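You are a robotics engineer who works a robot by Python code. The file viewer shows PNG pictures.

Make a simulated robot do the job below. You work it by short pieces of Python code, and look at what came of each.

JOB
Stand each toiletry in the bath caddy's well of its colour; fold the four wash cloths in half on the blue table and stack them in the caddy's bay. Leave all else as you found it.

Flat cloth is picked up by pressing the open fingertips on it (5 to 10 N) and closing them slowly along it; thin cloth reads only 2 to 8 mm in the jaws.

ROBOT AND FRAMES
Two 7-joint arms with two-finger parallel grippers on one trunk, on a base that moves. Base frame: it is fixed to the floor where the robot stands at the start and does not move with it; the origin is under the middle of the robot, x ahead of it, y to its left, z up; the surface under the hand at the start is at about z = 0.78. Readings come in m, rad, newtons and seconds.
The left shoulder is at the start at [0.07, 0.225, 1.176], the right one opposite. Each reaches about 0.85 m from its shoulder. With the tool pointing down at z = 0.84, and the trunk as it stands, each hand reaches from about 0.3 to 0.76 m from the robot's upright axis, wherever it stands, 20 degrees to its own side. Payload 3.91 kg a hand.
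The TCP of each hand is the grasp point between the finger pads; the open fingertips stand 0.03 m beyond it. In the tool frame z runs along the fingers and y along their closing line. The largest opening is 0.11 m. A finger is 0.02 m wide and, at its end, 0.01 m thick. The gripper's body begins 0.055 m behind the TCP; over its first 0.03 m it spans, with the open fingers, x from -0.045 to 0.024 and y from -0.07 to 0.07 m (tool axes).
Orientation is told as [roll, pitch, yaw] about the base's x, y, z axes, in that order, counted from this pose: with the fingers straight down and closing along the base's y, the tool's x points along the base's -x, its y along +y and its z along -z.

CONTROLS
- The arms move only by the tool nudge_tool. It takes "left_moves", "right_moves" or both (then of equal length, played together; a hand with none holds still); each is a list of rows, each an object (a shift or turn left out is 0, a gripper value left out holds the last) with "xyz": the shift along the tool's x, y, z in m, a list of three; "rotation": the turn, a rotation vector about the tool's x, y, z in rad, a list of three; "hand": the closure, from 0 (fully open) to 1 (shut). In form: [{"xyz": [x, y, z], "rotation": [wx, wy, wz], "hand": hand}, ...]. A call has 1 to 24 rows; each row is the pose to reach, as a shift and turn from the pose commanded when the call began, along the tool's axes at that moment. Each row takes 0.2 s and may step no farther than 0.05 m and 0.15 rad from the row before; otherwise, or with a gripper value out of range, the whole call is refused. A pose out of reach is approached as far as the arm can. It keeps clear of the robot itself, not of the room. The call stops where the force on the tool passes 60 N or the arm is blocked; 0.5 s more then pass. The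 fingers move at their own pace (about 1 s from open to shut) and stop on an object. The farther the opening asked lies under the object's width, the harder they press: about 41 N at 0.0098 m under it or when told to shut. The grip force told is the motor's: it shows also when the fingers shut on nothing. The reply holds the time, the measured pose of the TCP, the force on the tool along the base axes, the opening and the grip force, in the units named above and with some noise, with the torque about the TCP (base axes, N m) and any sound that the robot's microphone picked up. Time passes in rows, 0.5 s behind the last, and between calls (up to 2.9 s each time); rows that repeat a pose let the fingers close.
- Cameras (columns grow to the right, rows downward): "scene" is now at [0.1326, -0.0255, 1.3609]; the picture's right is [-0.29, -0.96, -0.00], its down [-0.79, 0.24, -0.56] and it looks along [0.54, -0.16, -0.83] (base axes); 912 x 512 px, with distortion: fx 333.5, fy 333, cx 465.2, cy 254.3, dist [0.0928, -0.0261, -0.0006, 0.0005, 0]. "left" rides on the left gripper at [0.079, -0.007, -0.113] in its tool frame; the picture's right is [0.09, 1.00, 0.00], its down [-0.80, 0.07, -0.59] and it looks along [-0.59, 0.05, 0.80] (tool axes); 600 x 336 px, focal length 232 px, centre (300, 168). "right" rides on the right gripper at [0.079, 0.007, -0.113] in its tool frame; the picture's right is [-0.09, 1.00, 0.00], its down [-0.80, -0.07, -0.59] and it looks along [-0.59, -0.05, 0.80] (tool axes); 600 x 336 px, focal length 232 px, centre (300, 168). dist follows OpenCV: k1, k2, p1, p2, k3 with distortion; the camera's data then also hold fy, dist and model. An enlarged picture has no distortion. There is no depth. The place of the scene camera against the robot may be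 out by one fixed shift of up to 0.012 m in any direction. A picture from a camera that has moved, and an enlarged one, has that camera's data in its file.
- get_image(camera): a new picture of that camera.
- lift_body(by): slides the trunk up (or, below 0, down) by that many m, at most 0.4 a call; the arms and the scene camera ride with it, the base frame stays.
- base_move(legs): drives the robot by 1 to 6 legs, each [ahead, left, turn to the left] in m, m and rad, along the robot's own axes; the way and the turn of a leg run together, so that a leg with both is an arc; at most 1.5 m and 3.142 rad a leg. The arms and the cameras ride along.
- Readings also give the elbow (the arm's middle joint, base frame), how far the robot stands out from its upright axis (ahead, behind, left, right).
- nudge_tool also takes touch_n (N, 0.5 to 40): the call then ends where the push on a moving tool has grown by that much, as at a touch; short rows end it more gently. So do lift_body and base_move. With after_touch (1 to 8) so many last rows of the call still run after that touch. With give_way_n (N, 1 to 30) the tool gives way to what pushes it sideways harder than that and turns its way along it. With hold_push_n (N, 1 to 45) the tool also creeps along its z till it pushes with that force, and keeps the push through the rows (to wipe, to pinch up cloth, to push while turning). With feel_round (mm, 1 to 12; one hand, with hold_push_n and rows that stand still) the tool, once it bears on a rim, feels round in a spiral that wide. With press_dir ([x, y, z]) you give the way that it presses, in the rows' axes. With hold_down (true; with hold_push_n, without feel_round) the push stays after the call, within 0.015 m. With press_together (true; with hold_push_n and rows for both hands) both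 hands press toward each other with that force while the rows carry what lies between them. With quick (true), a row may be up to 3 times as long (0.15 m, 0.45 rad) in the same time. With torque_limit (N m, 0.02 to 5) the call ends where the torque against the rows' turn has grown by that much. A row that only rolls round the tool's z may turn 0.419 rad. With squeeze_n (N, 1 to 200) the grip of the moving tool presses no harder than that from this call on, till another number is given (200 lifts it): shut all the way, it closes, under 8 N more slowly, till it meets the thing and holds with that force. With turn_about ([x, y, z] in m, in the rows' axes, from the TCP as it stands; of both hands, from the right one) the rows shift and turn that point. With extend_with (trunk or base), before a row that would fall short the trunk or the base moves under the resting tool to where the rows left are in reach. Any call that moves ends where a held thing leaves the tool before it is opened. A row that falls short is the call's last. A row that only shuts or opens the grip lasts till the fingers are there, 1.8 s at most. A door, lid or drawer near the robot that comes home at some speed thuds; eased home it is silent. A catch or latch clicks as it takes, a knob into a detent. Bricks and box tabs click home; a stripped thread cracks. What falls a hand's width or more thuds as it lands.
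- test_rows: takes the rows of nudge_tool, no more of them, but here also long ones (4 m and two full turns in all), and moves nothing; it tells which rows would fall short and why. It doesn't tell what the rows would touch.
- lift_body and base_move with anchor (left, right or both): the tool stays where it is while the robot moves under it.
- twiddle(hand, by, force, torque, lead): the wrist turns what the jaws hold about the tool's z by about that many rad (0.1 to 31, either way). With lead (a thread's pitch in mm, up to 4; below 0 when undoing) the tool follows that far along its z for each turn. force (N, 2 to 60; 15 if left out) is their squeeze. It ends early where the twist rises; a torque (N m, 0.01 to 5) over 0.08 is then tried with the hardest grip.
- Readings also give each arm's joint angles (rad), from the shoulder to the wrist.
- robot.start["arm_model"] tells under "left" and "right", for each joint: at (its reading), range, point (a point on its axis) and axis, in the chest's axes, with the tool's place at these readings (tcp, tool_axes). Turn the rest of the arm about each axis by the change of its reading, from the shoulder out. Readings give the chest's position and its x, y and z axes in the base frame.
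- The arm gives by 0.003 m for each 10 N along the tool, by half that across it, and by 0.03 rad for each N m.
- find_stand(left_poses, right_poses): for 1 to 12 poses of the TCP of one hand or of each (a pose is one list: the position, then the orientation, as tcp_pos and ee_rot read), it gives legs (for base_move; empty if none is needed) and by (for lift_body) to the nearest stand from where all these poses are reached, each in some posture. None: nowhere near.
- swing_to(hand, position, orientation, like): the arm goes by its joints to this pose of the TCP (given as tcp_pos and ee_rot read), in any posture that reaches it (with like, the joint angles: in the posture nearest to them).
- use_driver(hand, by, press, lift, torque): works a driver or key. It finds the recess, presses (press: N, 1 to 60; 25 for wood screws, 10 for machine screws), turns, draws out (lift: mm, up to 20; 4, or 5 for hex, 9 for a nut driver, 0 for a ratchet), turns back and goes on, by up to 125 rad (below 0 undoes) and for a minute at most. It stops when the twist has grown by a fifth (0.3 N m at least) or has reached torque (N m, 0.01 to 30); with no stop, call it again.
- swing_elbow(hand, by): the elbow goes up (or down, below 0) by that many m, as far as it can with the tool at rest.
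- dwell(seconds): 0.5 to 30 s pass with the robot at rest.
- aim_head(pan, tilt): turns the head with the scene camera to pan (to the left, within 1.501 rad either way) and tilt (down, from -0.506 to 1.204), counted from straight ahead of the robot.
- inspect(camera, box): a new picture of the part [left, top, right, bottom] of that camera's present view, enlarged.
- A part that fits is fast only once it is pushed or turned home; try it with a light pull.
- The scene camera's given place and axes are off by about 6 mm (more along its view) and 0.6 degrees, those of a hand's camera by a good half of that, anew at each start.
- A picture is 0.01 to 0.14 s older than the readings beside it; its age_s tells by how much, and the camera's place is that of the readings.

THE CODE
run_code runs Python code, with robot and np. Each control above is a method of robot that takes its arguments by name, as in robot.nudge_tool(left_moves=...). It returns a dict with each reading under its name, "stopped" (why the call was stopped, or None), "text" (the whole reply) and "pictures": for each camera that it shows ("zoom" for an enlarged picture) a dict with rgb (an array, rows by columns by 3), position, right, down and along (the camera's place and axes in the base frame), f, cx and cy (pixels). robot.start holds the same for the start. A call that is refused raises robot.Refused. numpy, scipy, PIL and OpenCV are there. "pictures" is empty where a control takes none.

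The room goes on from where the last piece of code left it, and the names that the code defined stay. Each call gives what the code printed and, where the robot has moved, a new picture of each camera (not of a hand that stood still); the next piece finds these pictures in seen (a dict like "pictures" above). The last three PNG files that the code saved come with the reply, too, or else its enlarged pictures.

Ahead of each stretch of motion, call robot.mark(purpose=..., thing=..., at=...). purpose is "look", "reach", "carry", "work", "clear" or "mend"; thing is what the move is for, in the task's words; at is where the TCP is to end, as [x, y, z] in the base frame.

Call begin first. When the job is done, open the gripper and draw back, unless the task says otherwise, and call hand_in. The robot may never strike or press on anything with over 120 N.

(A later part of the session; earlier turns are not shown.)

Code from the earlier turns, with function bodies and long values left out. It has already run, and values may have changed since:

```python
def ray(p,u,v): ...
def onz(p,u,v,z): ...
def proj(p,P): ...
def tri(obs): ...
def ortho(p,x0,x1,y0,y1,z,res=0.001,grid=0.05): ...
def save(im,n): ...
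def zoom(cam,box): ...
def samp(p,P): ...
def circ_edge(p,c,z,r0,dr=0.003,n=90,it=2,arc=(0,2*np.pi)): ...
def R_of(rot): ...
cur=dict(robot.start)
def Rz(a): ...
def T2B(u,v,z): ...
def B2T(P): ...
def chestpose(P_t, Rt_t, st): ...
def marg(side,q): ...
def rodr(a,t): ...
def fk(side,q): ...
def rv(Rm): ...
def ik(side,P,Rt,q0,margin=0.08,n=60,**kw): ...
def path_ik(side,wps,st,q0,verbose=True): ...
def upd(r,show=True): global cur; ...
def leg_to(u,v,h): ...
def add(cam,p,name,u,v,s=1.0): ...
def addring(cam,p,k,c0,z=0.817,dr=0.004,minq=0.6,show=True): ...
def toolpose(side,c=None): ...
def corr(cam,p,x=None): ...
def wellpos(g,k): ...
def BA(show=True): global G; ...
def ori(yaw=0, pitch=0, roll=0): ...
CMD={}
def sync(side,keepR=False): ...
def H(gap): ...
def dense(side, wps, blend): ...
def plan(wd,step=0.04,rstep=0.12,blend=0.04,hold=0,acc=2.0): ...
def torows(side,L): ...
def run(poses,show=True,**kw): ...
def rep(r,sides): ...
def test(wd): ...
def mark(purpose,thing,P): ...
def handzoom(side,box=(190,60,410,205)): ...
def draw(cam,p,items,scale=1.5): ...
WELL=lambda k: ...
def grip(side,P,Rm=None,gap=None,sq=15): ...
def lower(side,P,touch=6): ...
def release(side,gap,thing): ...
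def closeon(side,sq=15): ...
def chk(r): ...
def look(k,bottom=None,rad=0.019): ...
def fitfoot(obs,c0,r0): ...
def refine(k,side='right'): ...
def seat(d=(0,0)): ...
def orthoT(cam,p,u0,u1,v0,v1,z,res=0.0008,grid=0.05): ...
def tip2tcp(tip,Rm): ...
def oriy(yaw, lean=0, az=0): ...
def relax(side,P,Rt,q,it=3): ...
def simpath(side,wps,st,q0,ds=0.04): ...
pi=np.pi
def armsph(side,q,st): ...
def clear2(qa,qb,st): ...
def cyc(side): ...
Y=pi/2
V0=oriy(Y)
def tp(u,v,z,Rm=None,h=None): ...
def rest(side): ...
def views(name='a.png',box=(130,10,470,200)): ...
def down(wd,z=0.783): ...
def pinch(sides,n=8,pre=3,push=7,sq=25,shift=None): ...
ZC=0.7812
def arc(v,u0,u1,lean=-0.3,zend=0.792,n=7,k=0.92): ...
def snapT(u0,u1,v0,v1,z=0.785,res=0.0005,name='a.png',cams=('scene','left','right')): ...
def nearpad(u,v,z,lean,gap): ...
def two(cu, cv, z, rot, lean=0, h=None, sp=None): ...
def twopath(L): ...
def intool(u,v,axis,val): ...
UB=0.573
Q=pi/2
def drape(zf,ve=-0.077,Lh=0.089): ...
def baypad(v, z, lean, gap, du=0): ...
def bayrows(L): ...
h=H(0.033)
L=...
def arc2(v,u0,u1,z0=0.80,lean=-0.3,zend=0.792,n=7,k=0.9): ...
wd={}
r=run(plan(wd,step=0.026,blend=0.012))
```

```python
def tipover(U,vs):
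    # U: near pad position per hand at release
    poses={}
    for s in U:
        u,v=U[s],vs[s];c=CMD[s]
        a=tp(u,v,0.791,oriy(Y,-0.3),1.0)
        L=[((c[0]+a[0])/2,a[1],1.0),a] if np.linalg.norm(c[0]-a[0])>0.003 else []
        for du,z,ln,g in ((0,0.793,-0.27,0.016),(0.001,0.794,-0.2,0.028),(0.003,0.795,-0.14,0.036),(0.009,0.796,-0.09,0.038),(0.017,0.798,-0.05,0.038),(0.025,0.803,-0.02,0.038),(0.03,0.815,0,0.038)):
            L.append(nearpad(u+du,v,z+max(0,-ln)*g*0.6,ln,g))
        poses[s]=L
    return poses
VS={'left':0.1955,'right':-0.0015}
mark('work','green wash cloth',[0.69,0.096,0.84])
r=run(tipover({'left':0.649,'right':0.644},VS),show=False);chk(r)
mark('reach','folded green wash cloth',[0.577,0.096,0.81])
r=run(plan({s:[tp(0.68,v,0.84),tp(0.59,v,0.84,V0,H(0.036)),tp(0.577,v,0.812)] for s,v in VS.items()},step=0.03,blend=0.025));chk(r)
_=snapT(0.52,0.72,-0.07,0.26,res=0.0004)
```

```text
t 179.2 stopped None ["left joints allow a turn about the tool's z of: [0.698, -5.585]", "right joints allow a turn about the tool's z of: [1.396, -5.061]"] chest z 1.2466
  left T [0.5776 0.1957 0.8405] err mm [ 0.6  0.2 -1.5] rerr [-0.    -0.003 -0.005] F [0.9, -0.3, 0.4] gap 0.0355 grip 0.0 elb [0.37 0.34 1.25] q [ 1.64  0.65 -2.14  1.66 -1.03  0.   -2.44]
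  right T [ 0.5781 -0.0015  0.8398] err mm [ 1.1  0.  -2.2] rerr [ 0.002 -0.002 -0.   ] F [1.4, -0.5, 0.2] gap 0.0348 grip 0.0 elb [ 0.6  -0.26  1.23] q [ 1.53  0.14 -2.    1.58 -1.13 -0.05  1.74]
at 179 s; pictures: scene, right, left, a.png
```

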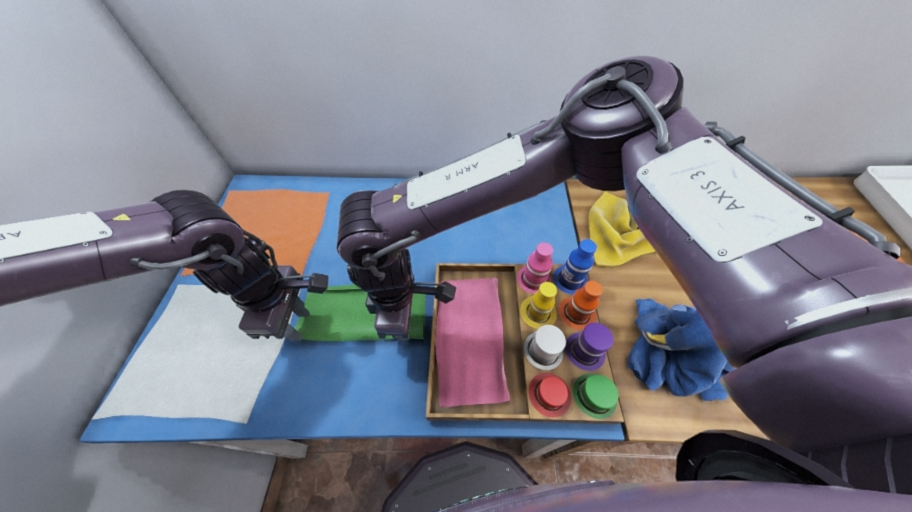

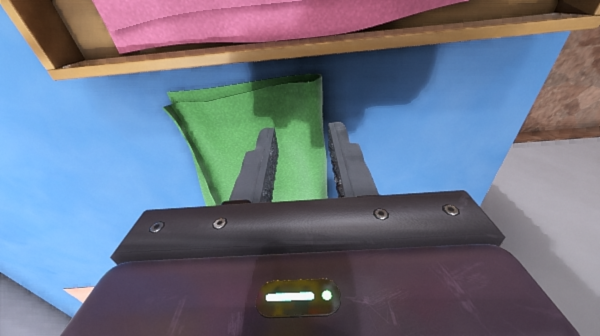

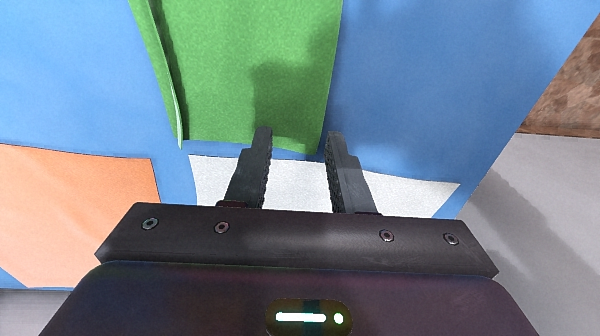

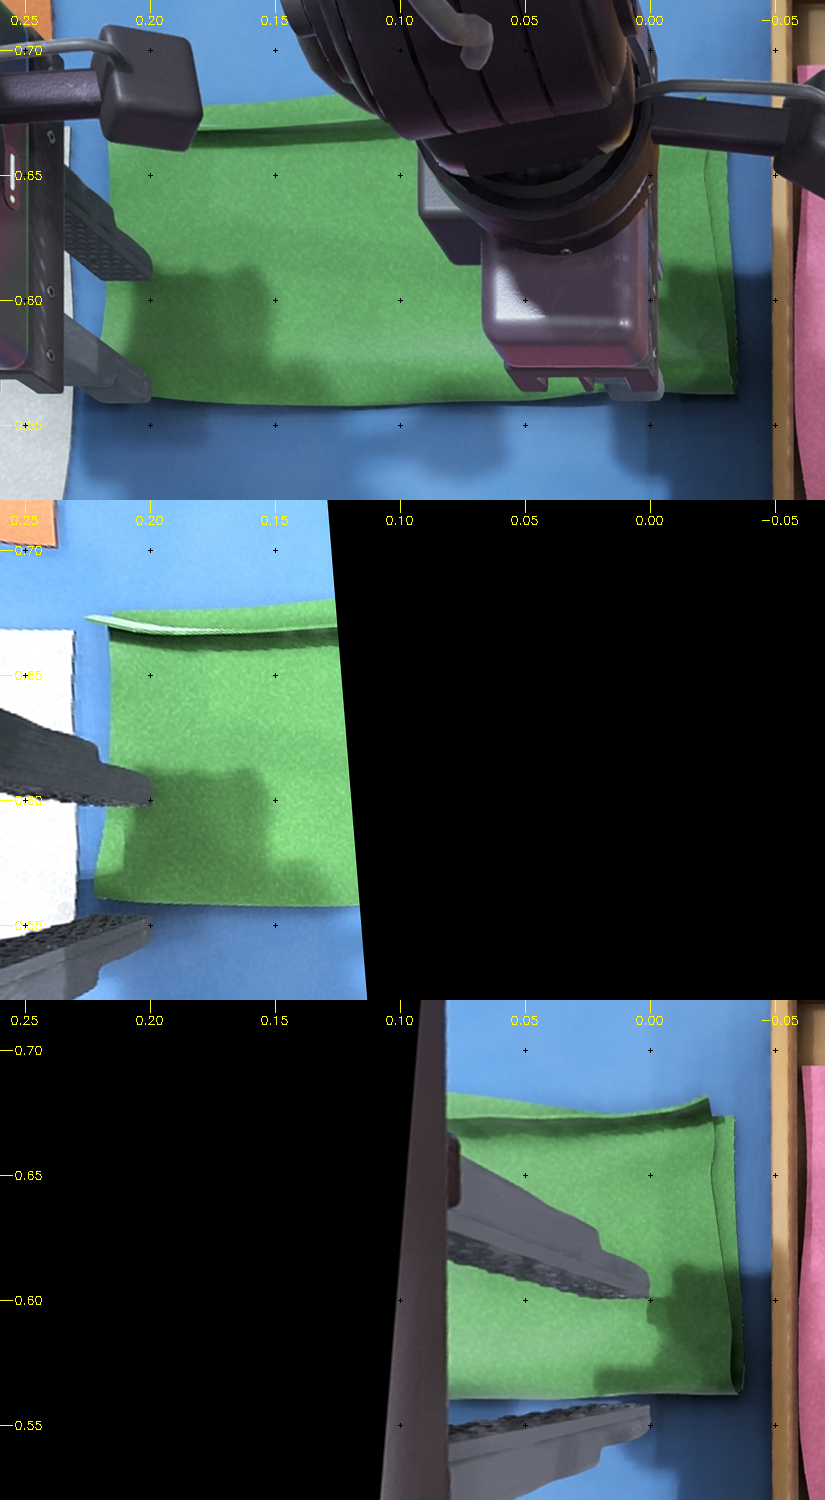

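```python
for s in ('left','right'): sync(s,True)
down({'left':(0.574,0.192,V0),'right':(0.576,-0.005,V0)},z=0.786)
r=pinch(('left','right'),shift=(0.016,0,0))
views('b.png',box=(230,60,380,170))
assert cur['left_finger_gap']>0.001 and cur['right_finger_gap']>0.001
mark('carry','folded green wash cloth',[0.573,-0.17,0.835])
r=run(plan(twopath([(0.60,0.093,0.83,0),(0.612,0.09,0.885,0.05),(0.60,0.07,0.92,0.35),(0.585,0.04,0.922,0.75),(0.578,0.0,0.922,1.2),(UB,-0.055,0.922,Q),(UB,-0.078,0.915,Q)]),step=0.028,rstep=0.12,blend=0.03));chk(r)
views()
```

```text
t 183.6 stopped None ["left joints allow a turn about the tool's z of: [0.698, -5.76]", "right joints allow a turn about the tool's z of: [1.571, -5.061]"] chest z 1.2504
  left T [0.5882 0.1909 0.8124] err mm [-1.8 -1.1 -3.6] rerr [ 0.002 -0.    -0.003] F [-3.4, -0.7, 6.2] gap 0.0092 grip 24.3 elb [0.39 0.32 1.24] q [ 1.56  0.57 -2.15  1.54 -0.98  0.   -2.46]
  right T [ 0.5898 -0.0038  0.8119] err mm [-2.2  1.2 -4.1] rerr [ 0.     0.003 -0.   ] F [-4.8, -1.0, 8.5] gap 0.007 grip 26.1 elb [ 0.6  -0.26  1.21] q [ 1.48  0.12 -2.05  1.48 -1.08 -0.04  1.66]
t 188.5 stopped None ["left joints allow a turn about the tool's z of: [3.316, -2.967]", "right joints allow a turn about the tool's z of: [3.142, -3.142]"] chest z 1.2484
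  left T [ 0.4761 -0.077   0.9424] err mm [ 1.6  1.  -2.6] rerr [-0.004  0.    -0.002] F [1.9, 1.3, 1.1] gap 0.0081 grip 28.5 elb [0.46 0.19 1.3 ] q [ 1.78  0.07 -1.88  2.04 -1.22  0.05  0.08]
  right T [ 0.674  -0.081   0.9418] err mm [ 2.5 -3.  -3.2] rerr [ 0.     0.002 -0.002] F [-1.8, 0.4, 1.1] gap 0.0067 grip 25.2 elb [ 0.6  -0.33  1.34] q [ 1.94  0.34 -2.21  1.69 -1.03  0.28  0.04]
at 189 s; pictures: scene, right, left, b.png, a.png
```

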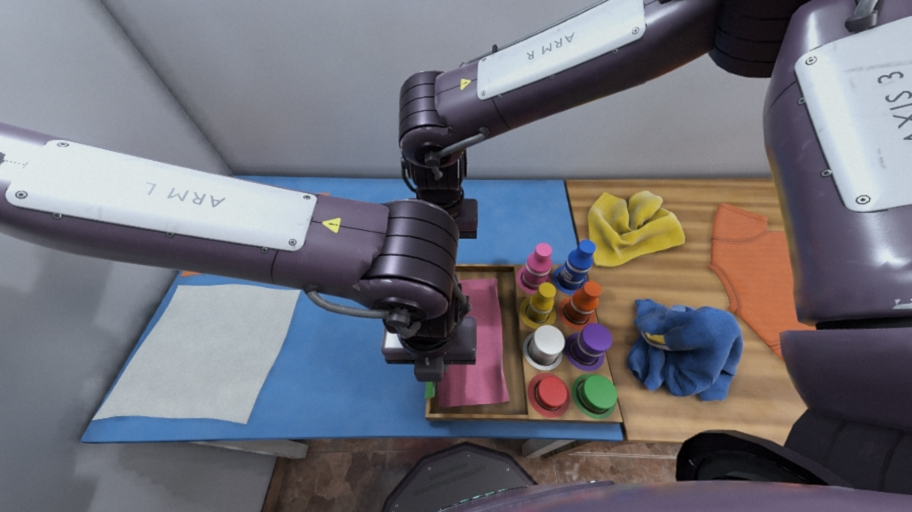

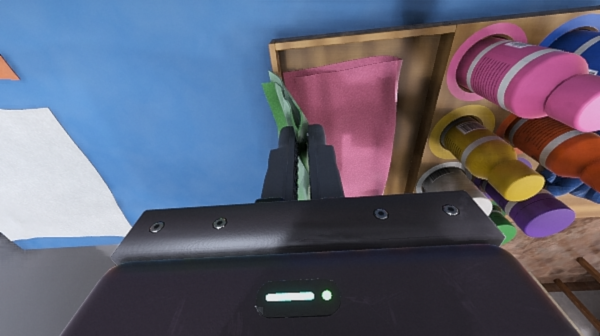

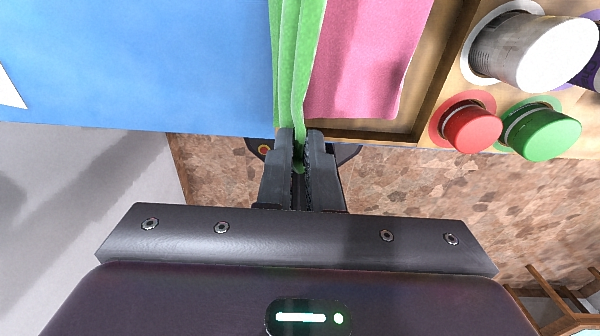

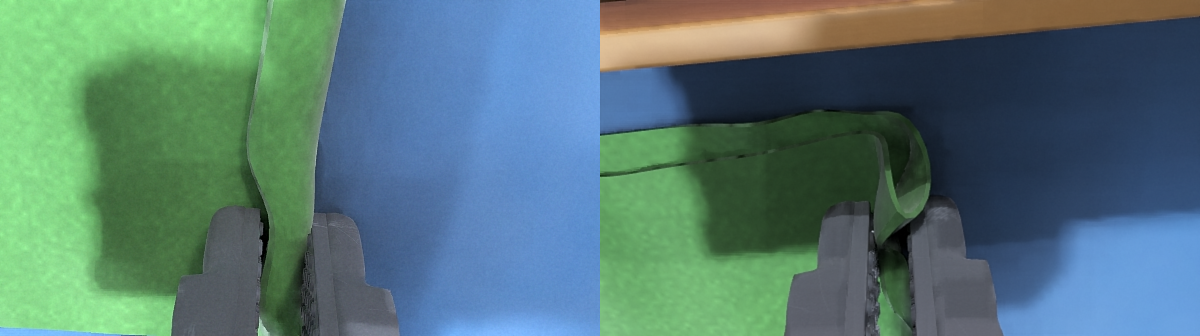

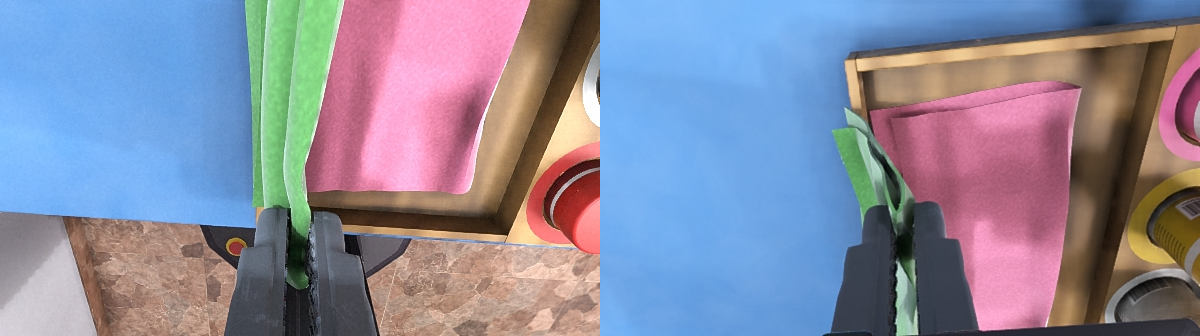

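```python
for s in ('left','right'): sync(s,True)
r=run(plan(twopath([(UB,-0.105,0.908,Q,0.02),(UB,-0.125,0.882,Q,0.06),(UB,-0.152,0.848,Q,0.1),(UB,-0.170,0.818,Q,0.14),(UB,-0.175,0.804,Q,0.16)]),step=0.016,blend=0.02));chk(r)
views()
```

```text
t 192.1 stopped None ["left joints allow a turn about the tool's z of: [1.571, -3.316]", "right joints allow a turn about the tool's z of: [3.316, -2.967]"] chest z 1.2455
  left T [ 0.474  -0.1702  0.834 ] err mm [-0.5 -0.   0.4] rerr [ 0.001 -0.    -0.003] F [1.6, 0.5, 0.7] gap 0.0081 grip 27.8 elb [0.48 0.13 1.22] q [ 1.52 -0.16 -2.05  1.75 -0.96 -0.13 -0.  ]
  right T [ 0.6716 -0.169   0.8334] err mm [ 0.1  1.2 -0.2] rerr [ 0.003 -0.002  0.002] F [-2.1, 0.2, 0.1] gap 0.0067 grip 25.6 elb [ 0.61 -0.35  1.26] q [ 1.67  0.44 -2.23  1.63 -1.11  0.04 -0.11]
at 192 s; pictures: scene, right, left, a.png
```

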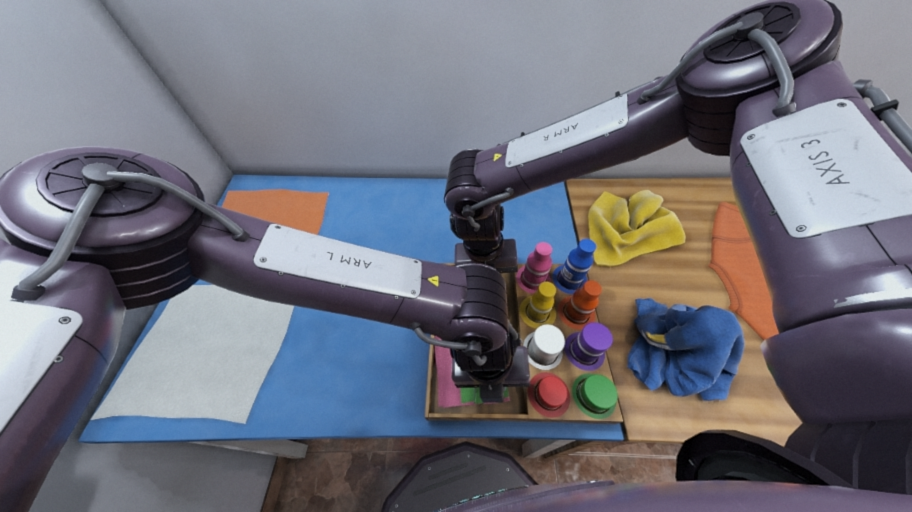

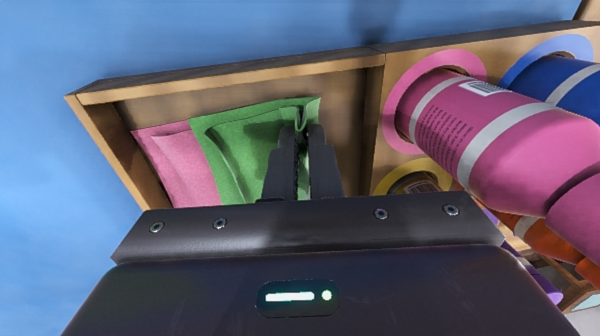

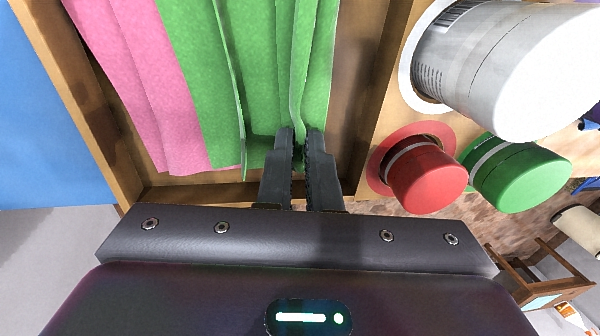

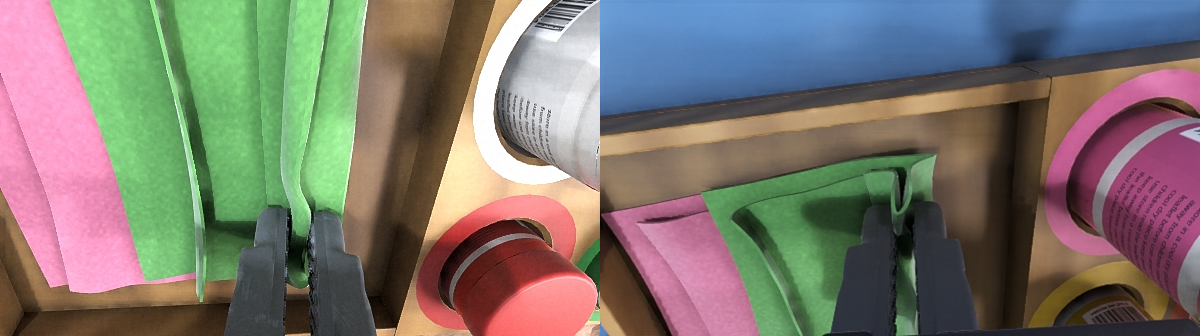

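```python
_=snapT(0.40,0.75,-0.26,-0.03,z=0.797,res=0.0005,cams=('left','right'))
```

```text
at 192 s; pictures: a.png
```

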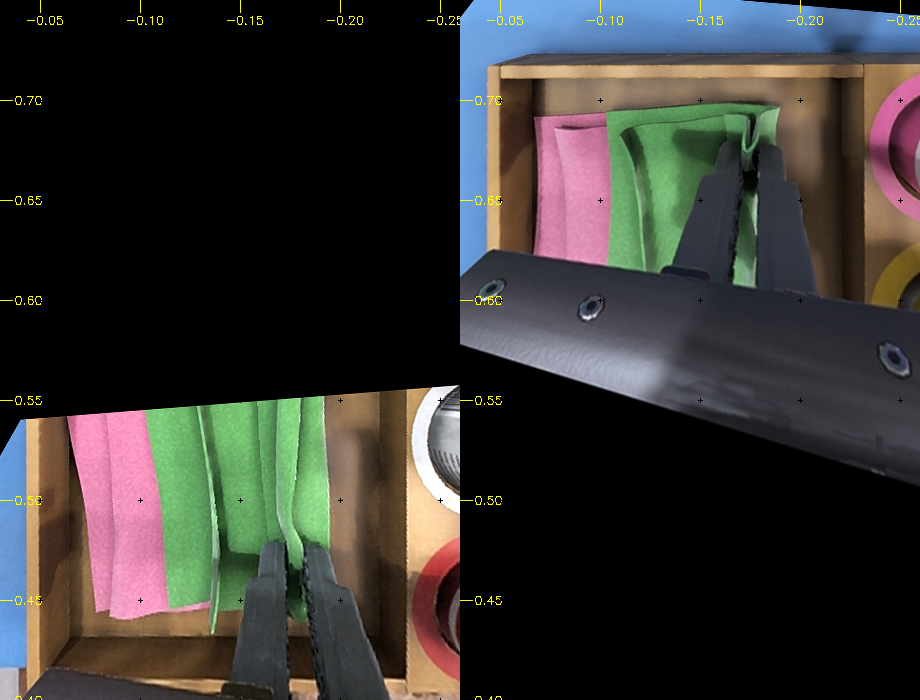

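```python
mark('mend','folded green wash cloth',[0.573,-0.176,0.835])
r=run(plan(twopath([(UB,-0.16,0.84,Q,0.12),(UB,-0.12,0.90,Q,0.05),(UB,-0.10,0.922,Q,0.0),(UB,-0.078,0.918,Q,0.0)]),step=0.02,blend=0.015));chk(r)
views()
```

```text
t 194.6 stopped None ["left joints allow a turn about the tool's z of: [3.316, -2.967]", "right joints allow a turn about the tool's z of: [3.142, -3.142]"] chest z 1.2485
  left T [ 0.4738 -0.0784  0.9479] err mm [-0.7 -0.4 -0.1] rerr [ 0.002 -0.    -0.004] F [1.7, 1.0, -0.1] gap 0.0081 grip 27.6 elb [0.46 0.18 1.32] q [ 1.85  0.05 -1.91  2.06 -1.16  0.1   0.12]
  right T [ 0.6711 -0.0763  0.9481] err mm [-0.4  1.7  0.1] rerr [-0.     0.005  0.004] F [-0.1, -2.5, 0.8] gap 0.0067 grip 24.8 elb [ 0.6  -0.34  1.31] q [ 1.83  0.39 -2.04  1.66 -1.19  0.21 -0.02]
at 196 s; pictures: scene, right, left, a.png
```

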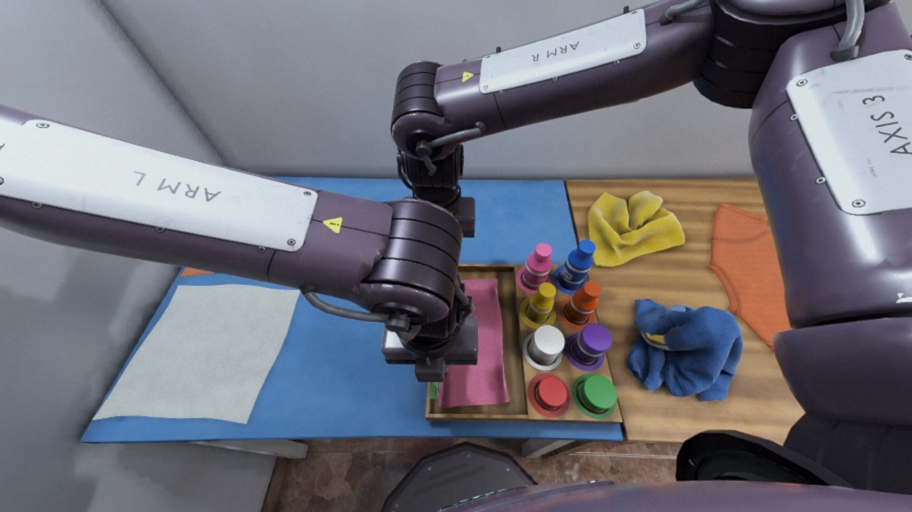

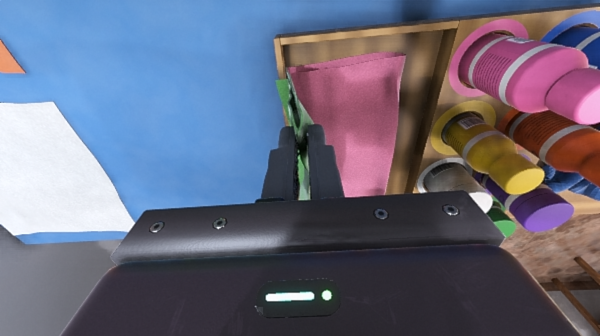

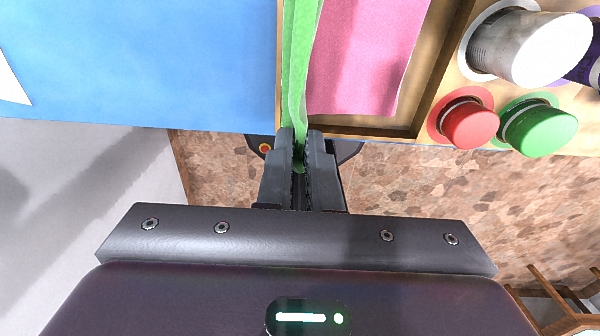

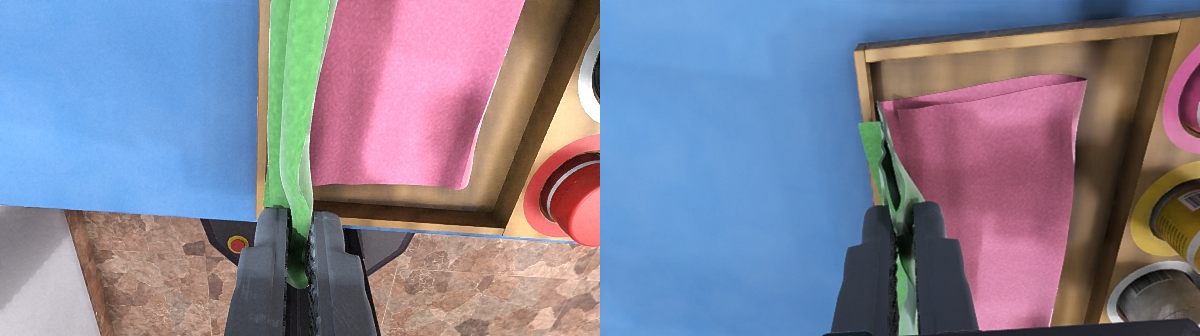

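```python
DR=lambda dz=0,ve=-0.178:[(UB,-0.082,0.903+dz,Q,0.0),(UB,-0.104,0.884+dz,Q,0.04),(UB,-0.142,0.850+dz,Q,0.1),(UB,ve+0.008,0.818+dz,Q,0.15),(UB,ve,0.804+dz,Q,0.18)]
r=run(plan(twopath(DR()),step=0.016,blend=0.012));chk(r)
views()
```

```text
t 198.7 stopped None ["left joints allow a turn about the tool's z of: [1.396, -3.316]", "right joints allow a turn about the tool's z of: [3.316, -2.967]"] chest z 1.2495
  left T [ 0.4742 -0.1734  0.8331] err mm [-0.3 -0.8 -0.4] rerr [ 0.006 -0.002 -0.004] F [-0.5, 0.4, 1.0] gap 0.0081 grip 27.6 elb [0.48 0.12 1.23] q [ 1.53 -0.17 -2.07  1.74 -0.91 -0.12  0.  ]
  right T [ 0.6714 -0.1707  0.833 ] err mm [-0.1  1.9 -0.5] rerr [0.005 0.    0.002] F [-1.3, 0.3, 1.3] gap 0.0067 grip 24.8 elb [ 0.61 -0.35  1.26] q [ 1.66  0.43 -2.23  1.61 -1.12  0.03 -0.11]
at 199 s; pictures: scene, right, left, a.png
```

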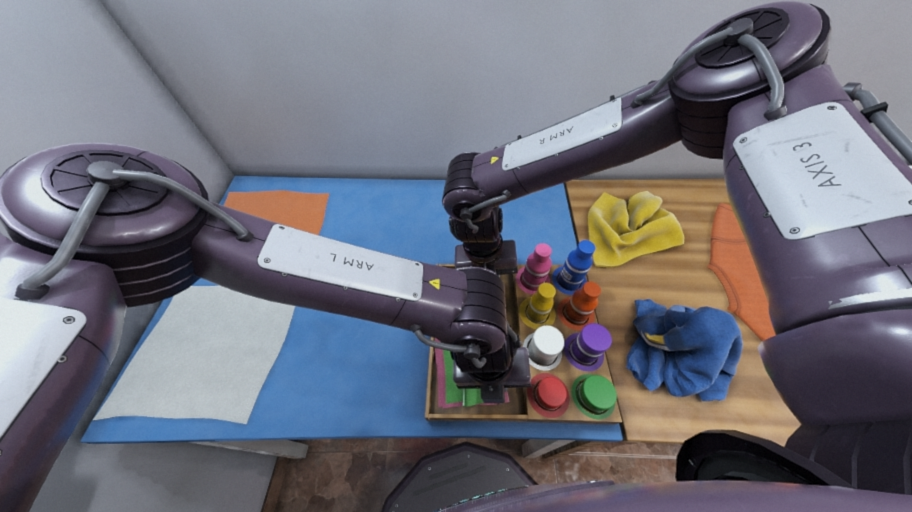

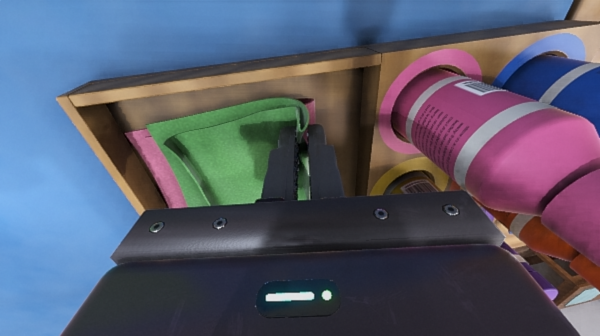

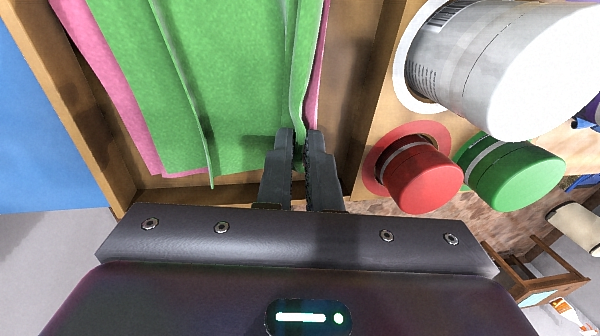

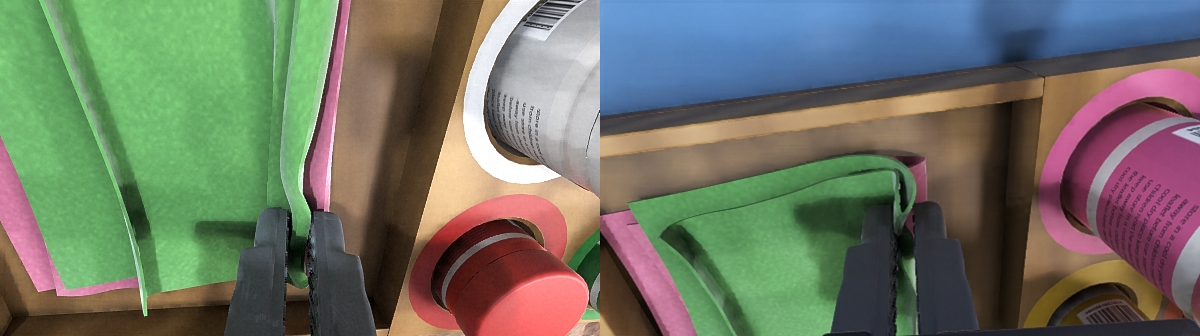

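```python
for s in ('left','right'): sync(s,True)
mark('clear','folded green wash cloth',[0.575,-0.185,0.835])
r=run(bayrows([(-0.174,0.804,0.19,0.018),(-0.174,0.804,0.20,0.025),(-0.174,0.804,0.21,0.031),(-0.174,0.804,0.21,0.031)]));chk(r)
views()
_=snapT(0.40,0.75,-0.26,-0.03,z=0.80,res=0.0005,cams=('left','right'),name='b.png')
```

```text
t 199.7 stopped None ["left joints allow a turn about the tool's z of: [1.396, -3.316]", "right joints allow a turn about the tool's z of: [3.142, -2.967]"] chest z 1.2495
  left T [ 0.4746 -0.1817  0.8366] err mm [0.1 1.2 0. ] rerr [-0.001  0.002 -0.003] F [0.8, 0.7, -0.1] gap 0.0311 grip 0.0 elb [0.48 0.13 1.23] q [ 1.53 -0.16 -2.06  1.74 -0.88 -0.13 -0.01]
  right T [ 0.6721 -0.1835  0.8363] err mm [ 0.6 -0.6 -0.3] rerr [0.008 0.003 0.002] F [-0.9, 0.7, -1.3] gap 0.0307 grip 0.0 elb [ 0.61 -0.36  1.26] q [ 1.67  0.44 -2.24  1.62 -1.14  0.04 -0.12]
at 200 s; pictures: scene, right, left, a.png, b.png
```

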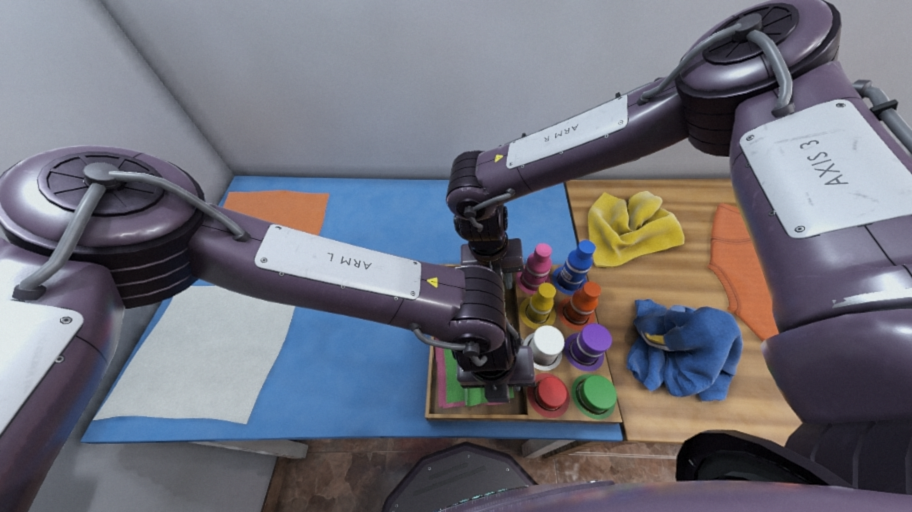

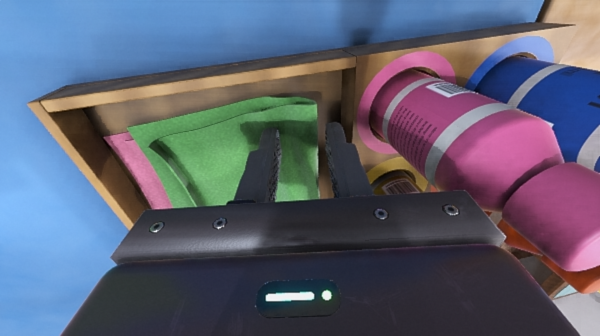

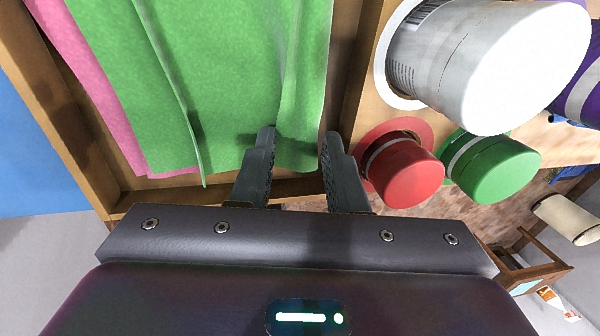

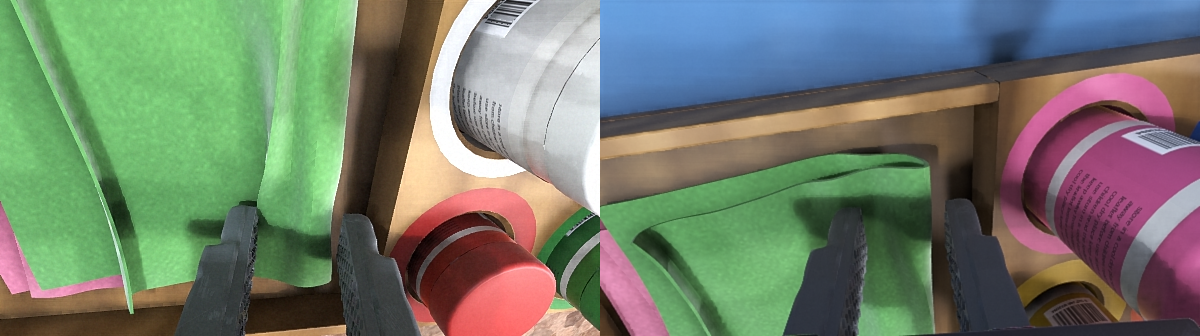

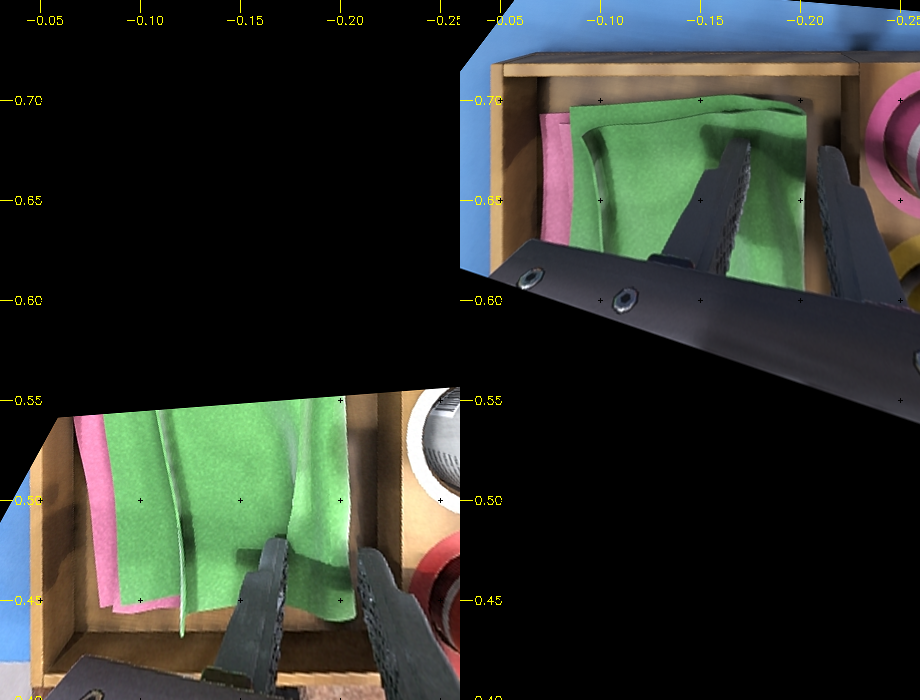

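```python
def bayrows2(LL,LR):
    return {'left':[baypad(*x)[0] for x in LL],'right':[baypad(*x)[1] for x in LR]}
def stroke(lip,zt,gap=0.031):
    return [(-0.165,zt+0.014,0.2,gap),(lip-0.016,zt+0.013,0.16,gap),(lip-0.002,zt+0.002,0.14,gap),(lip+0.018,zt,0.14,gap),(lip+0.02,zt+0.02,0.1,gap)]
mark('work','folded green wash cloth',[0.573,-0.11,0.85])
r=run(plan(bayrows2(stroke(-0.116,0.802),stroke(-0.101,0.802)),step=0.01,blend=0.006,acc=1.5),show=False);chk(r)
views('b.png')
mark('reach','white wash cloth',[0.555,0.252,0.811])
wd={'left':[tp(0.478,-0.07,0.86,oriy(pi-0.1)),tp(0.51,0.10,0.87,oriy(2.2),H(0.08)),tp(0.555,0.245,0.84,V0,0.0),tp(0.555,0.252,0.80,V0,0.0)],
    'right':[tp(0.675,-0.085,0.86,oriy(pi)),tp(0.70,-0.09,0.88,oriy(2.8)),tp(0.72,-0.10,0.89,oriy(2.5)),tp(0.72,-0.10,0.89,oriy(2.4))]}
r=run(plan(wd,step=0.04,rstep=0.13,blend=0.03));chk(r)
_=snapT(0.40,0.75,-0.27,-0.02,z=0.80,res=0.0005,name='c.png',cams=('scene','right'))
```

```text
t 207.2 stopped None ["left joints allow a turn about the tool's z of: [0.524, -5.76]", "right joints allow a turn about the tool's z of: [2.618, -3.84]"] chest z 1.248
  left T [0.5558 0.252  0.8306] err mm [0.8 0.  0.6] rerr [ 0.002 -0.003  0.002] F [0.9, 0.7, 0.6] gap 0.1099 grip 0.0 elb [0.34 0.36 1.26] q [ 1.7   0.76 -2.27  1.67 -0.94  0.02 -2.54]
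  right T [ 0.7201 -0.1     0.9198] err mm [ 0.1  0.  -0.2] rerr [-0.001 -0.001 -0.001] F [-1.4, -0.7, 0.6] gap 0.0307 grip 0.0 elb [ 0.61 -0.35  1.28] q [ 1.7   0.44 -1.98  1.49 -1.23  0.14  0.51]
at 207 s; pictures: scene, right, left, b.png, c.png
```

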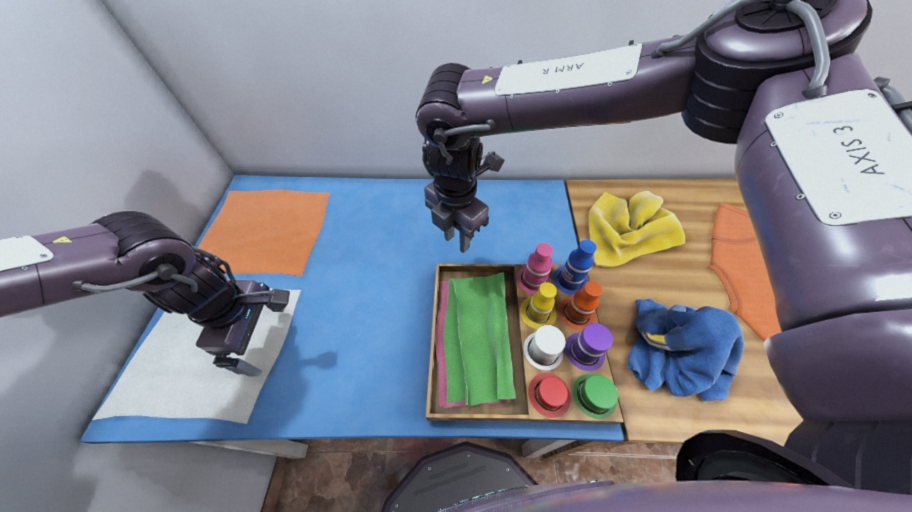

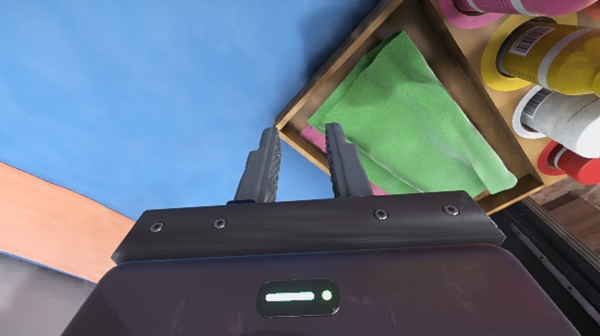

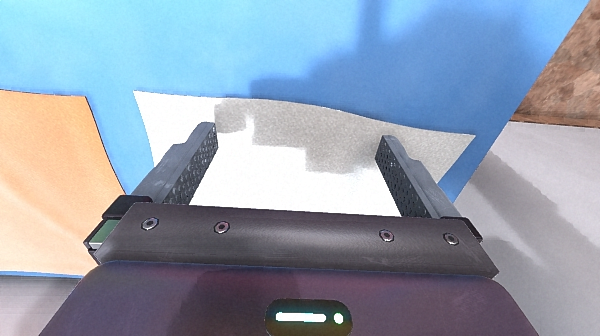

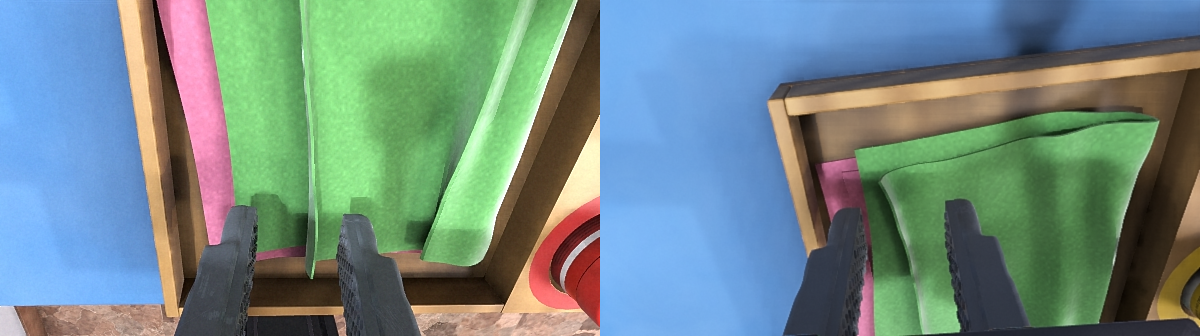

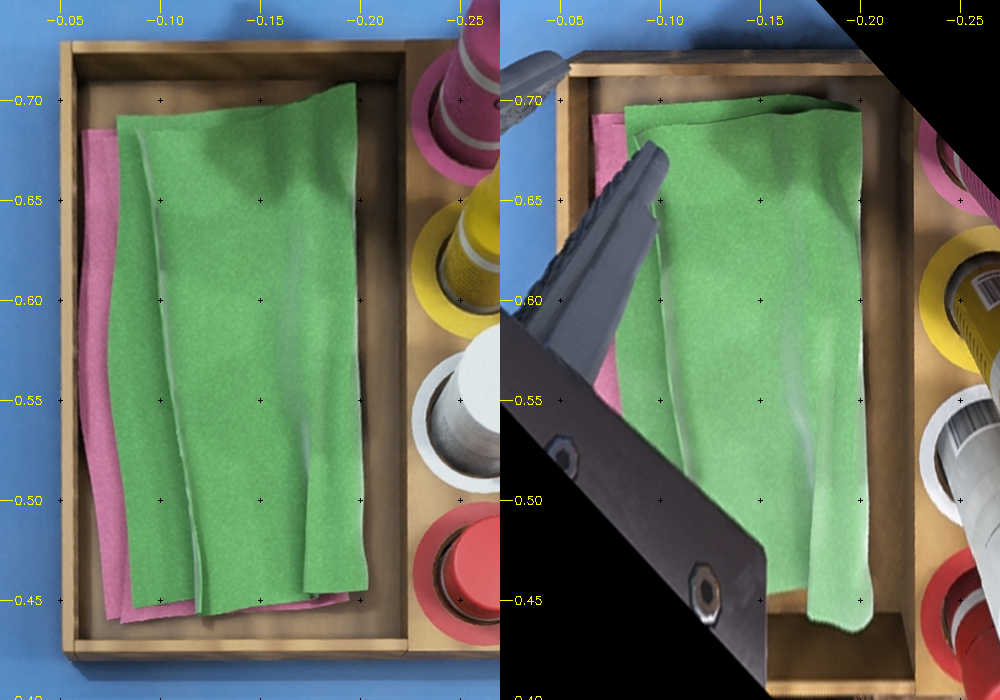

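```python
mark('carry','white wash cloth',[0.563,-0.016,0.811])
r=run(plan({'left':[tp(0.555,0.252,0.784)]},step=0.012,acc=1),show=False);chk(r)
c=CMD['left']
P=plan({'left':[tp(0.563,-0.015,0.784,oriy(Y+0.044))]},step=0.022,acc=2)
P['left']=[(c[0],c[1],0.0)]*3+P['left']
r=run(P,hold_push_n=5);sync('left',True)
_=snapT(0.39,0.75,-0.07,0.50,z=0.781,res=0.0006,cams=('scene',))
```

```text
t 212.2 stopped None ["left joints allow a turn about the tool's z of: [1.396, -5.061]"] chest z 1.248
  left T [ 0.564  -0.014   0.8116] err mm [ 1.   1.  -2.4] rerr [ 0.009  0.002 -0.005] F [0.5, 4.6, 4.6] gap 0.1099 grip 0.0 elb [0.46 0.21 1.21] q [ 1.48  0.14 -2.04  1.59 -1.1  -0.11 -1.95]
at 212 s; pictures: scene, left, a.png
```

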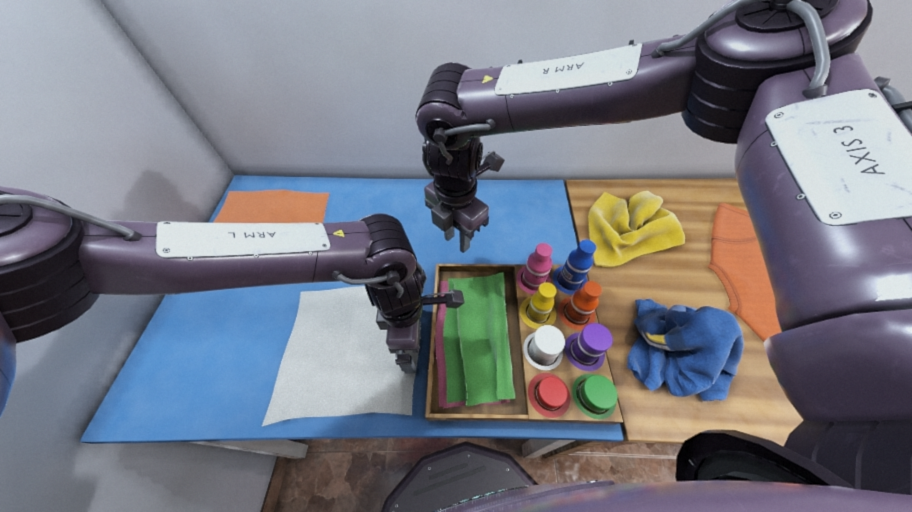

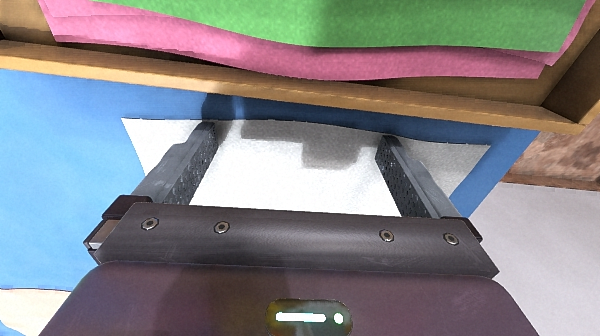

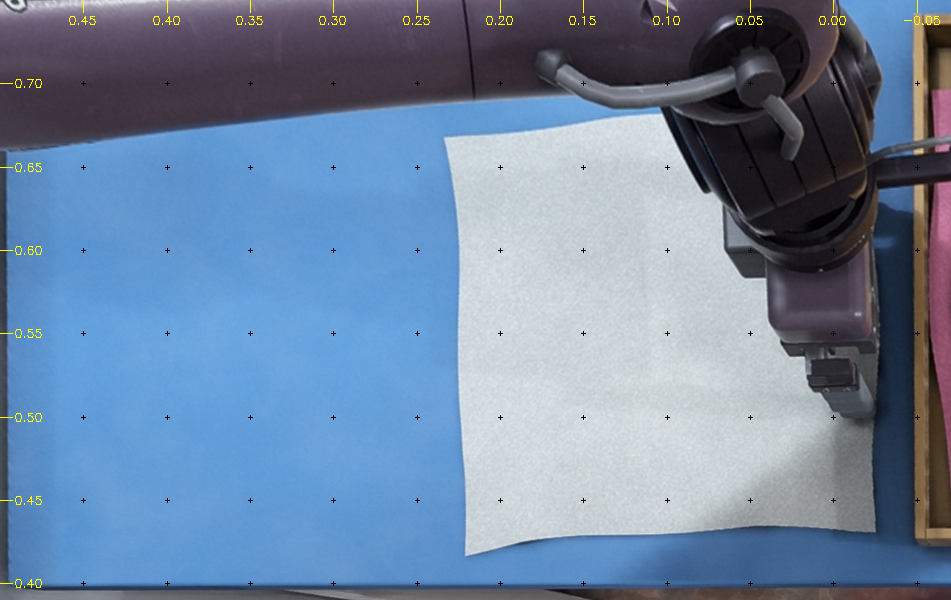

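```python
RB=oriy(pi)
wd={'left':[tp(0.56,-0.005,0.815,oriy(Y+0.044),0.1),tp(0.50,0.14,0.835,oriy(Y+0.05),H(0.06)),tp(0.452,0.195,0.82,oriy(Y+0.05),H(0.046)),tp(0.45,0.196,0.803,oriy(Y+0.05),H(0.046))],
    'right':[tp(0.715,-0.102,0.89,oriy(2.45)),tp(0.62,-0.125,0.88,oriy(2.8)),tp(0.485,-0.121,0.85,RB,H(0.024)),tp(0.475,-0.121,0.822,RB,H(0.024))]}
test({'left':wd['left']+[wd['left'][-1]]*2,'right':wd['right']+[tp(0.475,-0.121,0.80,RB),tp(0.475,-0.10,0.803,oriy(pi,0.45,-pi/2))]})
mark('mend','folded green wash cloth',[0.475,-0.121,0.83])
r=run(plan(wd,step=0.04,rstep=0.13,blend=0.03));chk(r)
views()
```

```text
every row is in reach
t 214.9 stopped None ["left joints allow a turn about the tool's z of: [0.698, -5.411]", "right joints allow a turn about the tool's z of: [2.618, -3.665]"] chest z 1.2496
  left T [0.4491 0.1958 0.8306] err mm [-0.9 -0.2 -2.4] rerr [ 0.    -0.003 -0.004] F [-0.3, -0.1, 0.6] gap 0.0459 grip 0.1 elb [0.29 0.38 1.25] q [ 1.63  0.95 -2.23  2.07 -1.   -0.26 -2.36]
  right T [ 0.4749 -0.1213  0.8521] err mm [-0.1 -0.3  0.1] rerr [-0.002  0.002  0.002] F [-1.3, -0.3, 2.3] gap 0.0248 grip 0.1 elb [ 0.61 -0.34  1.24] q [ 1.57  0.4  -2.1   2.17 -1.13 -0.29  0.42]
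at 215 s; pictures: scene, right, left, a.png
```

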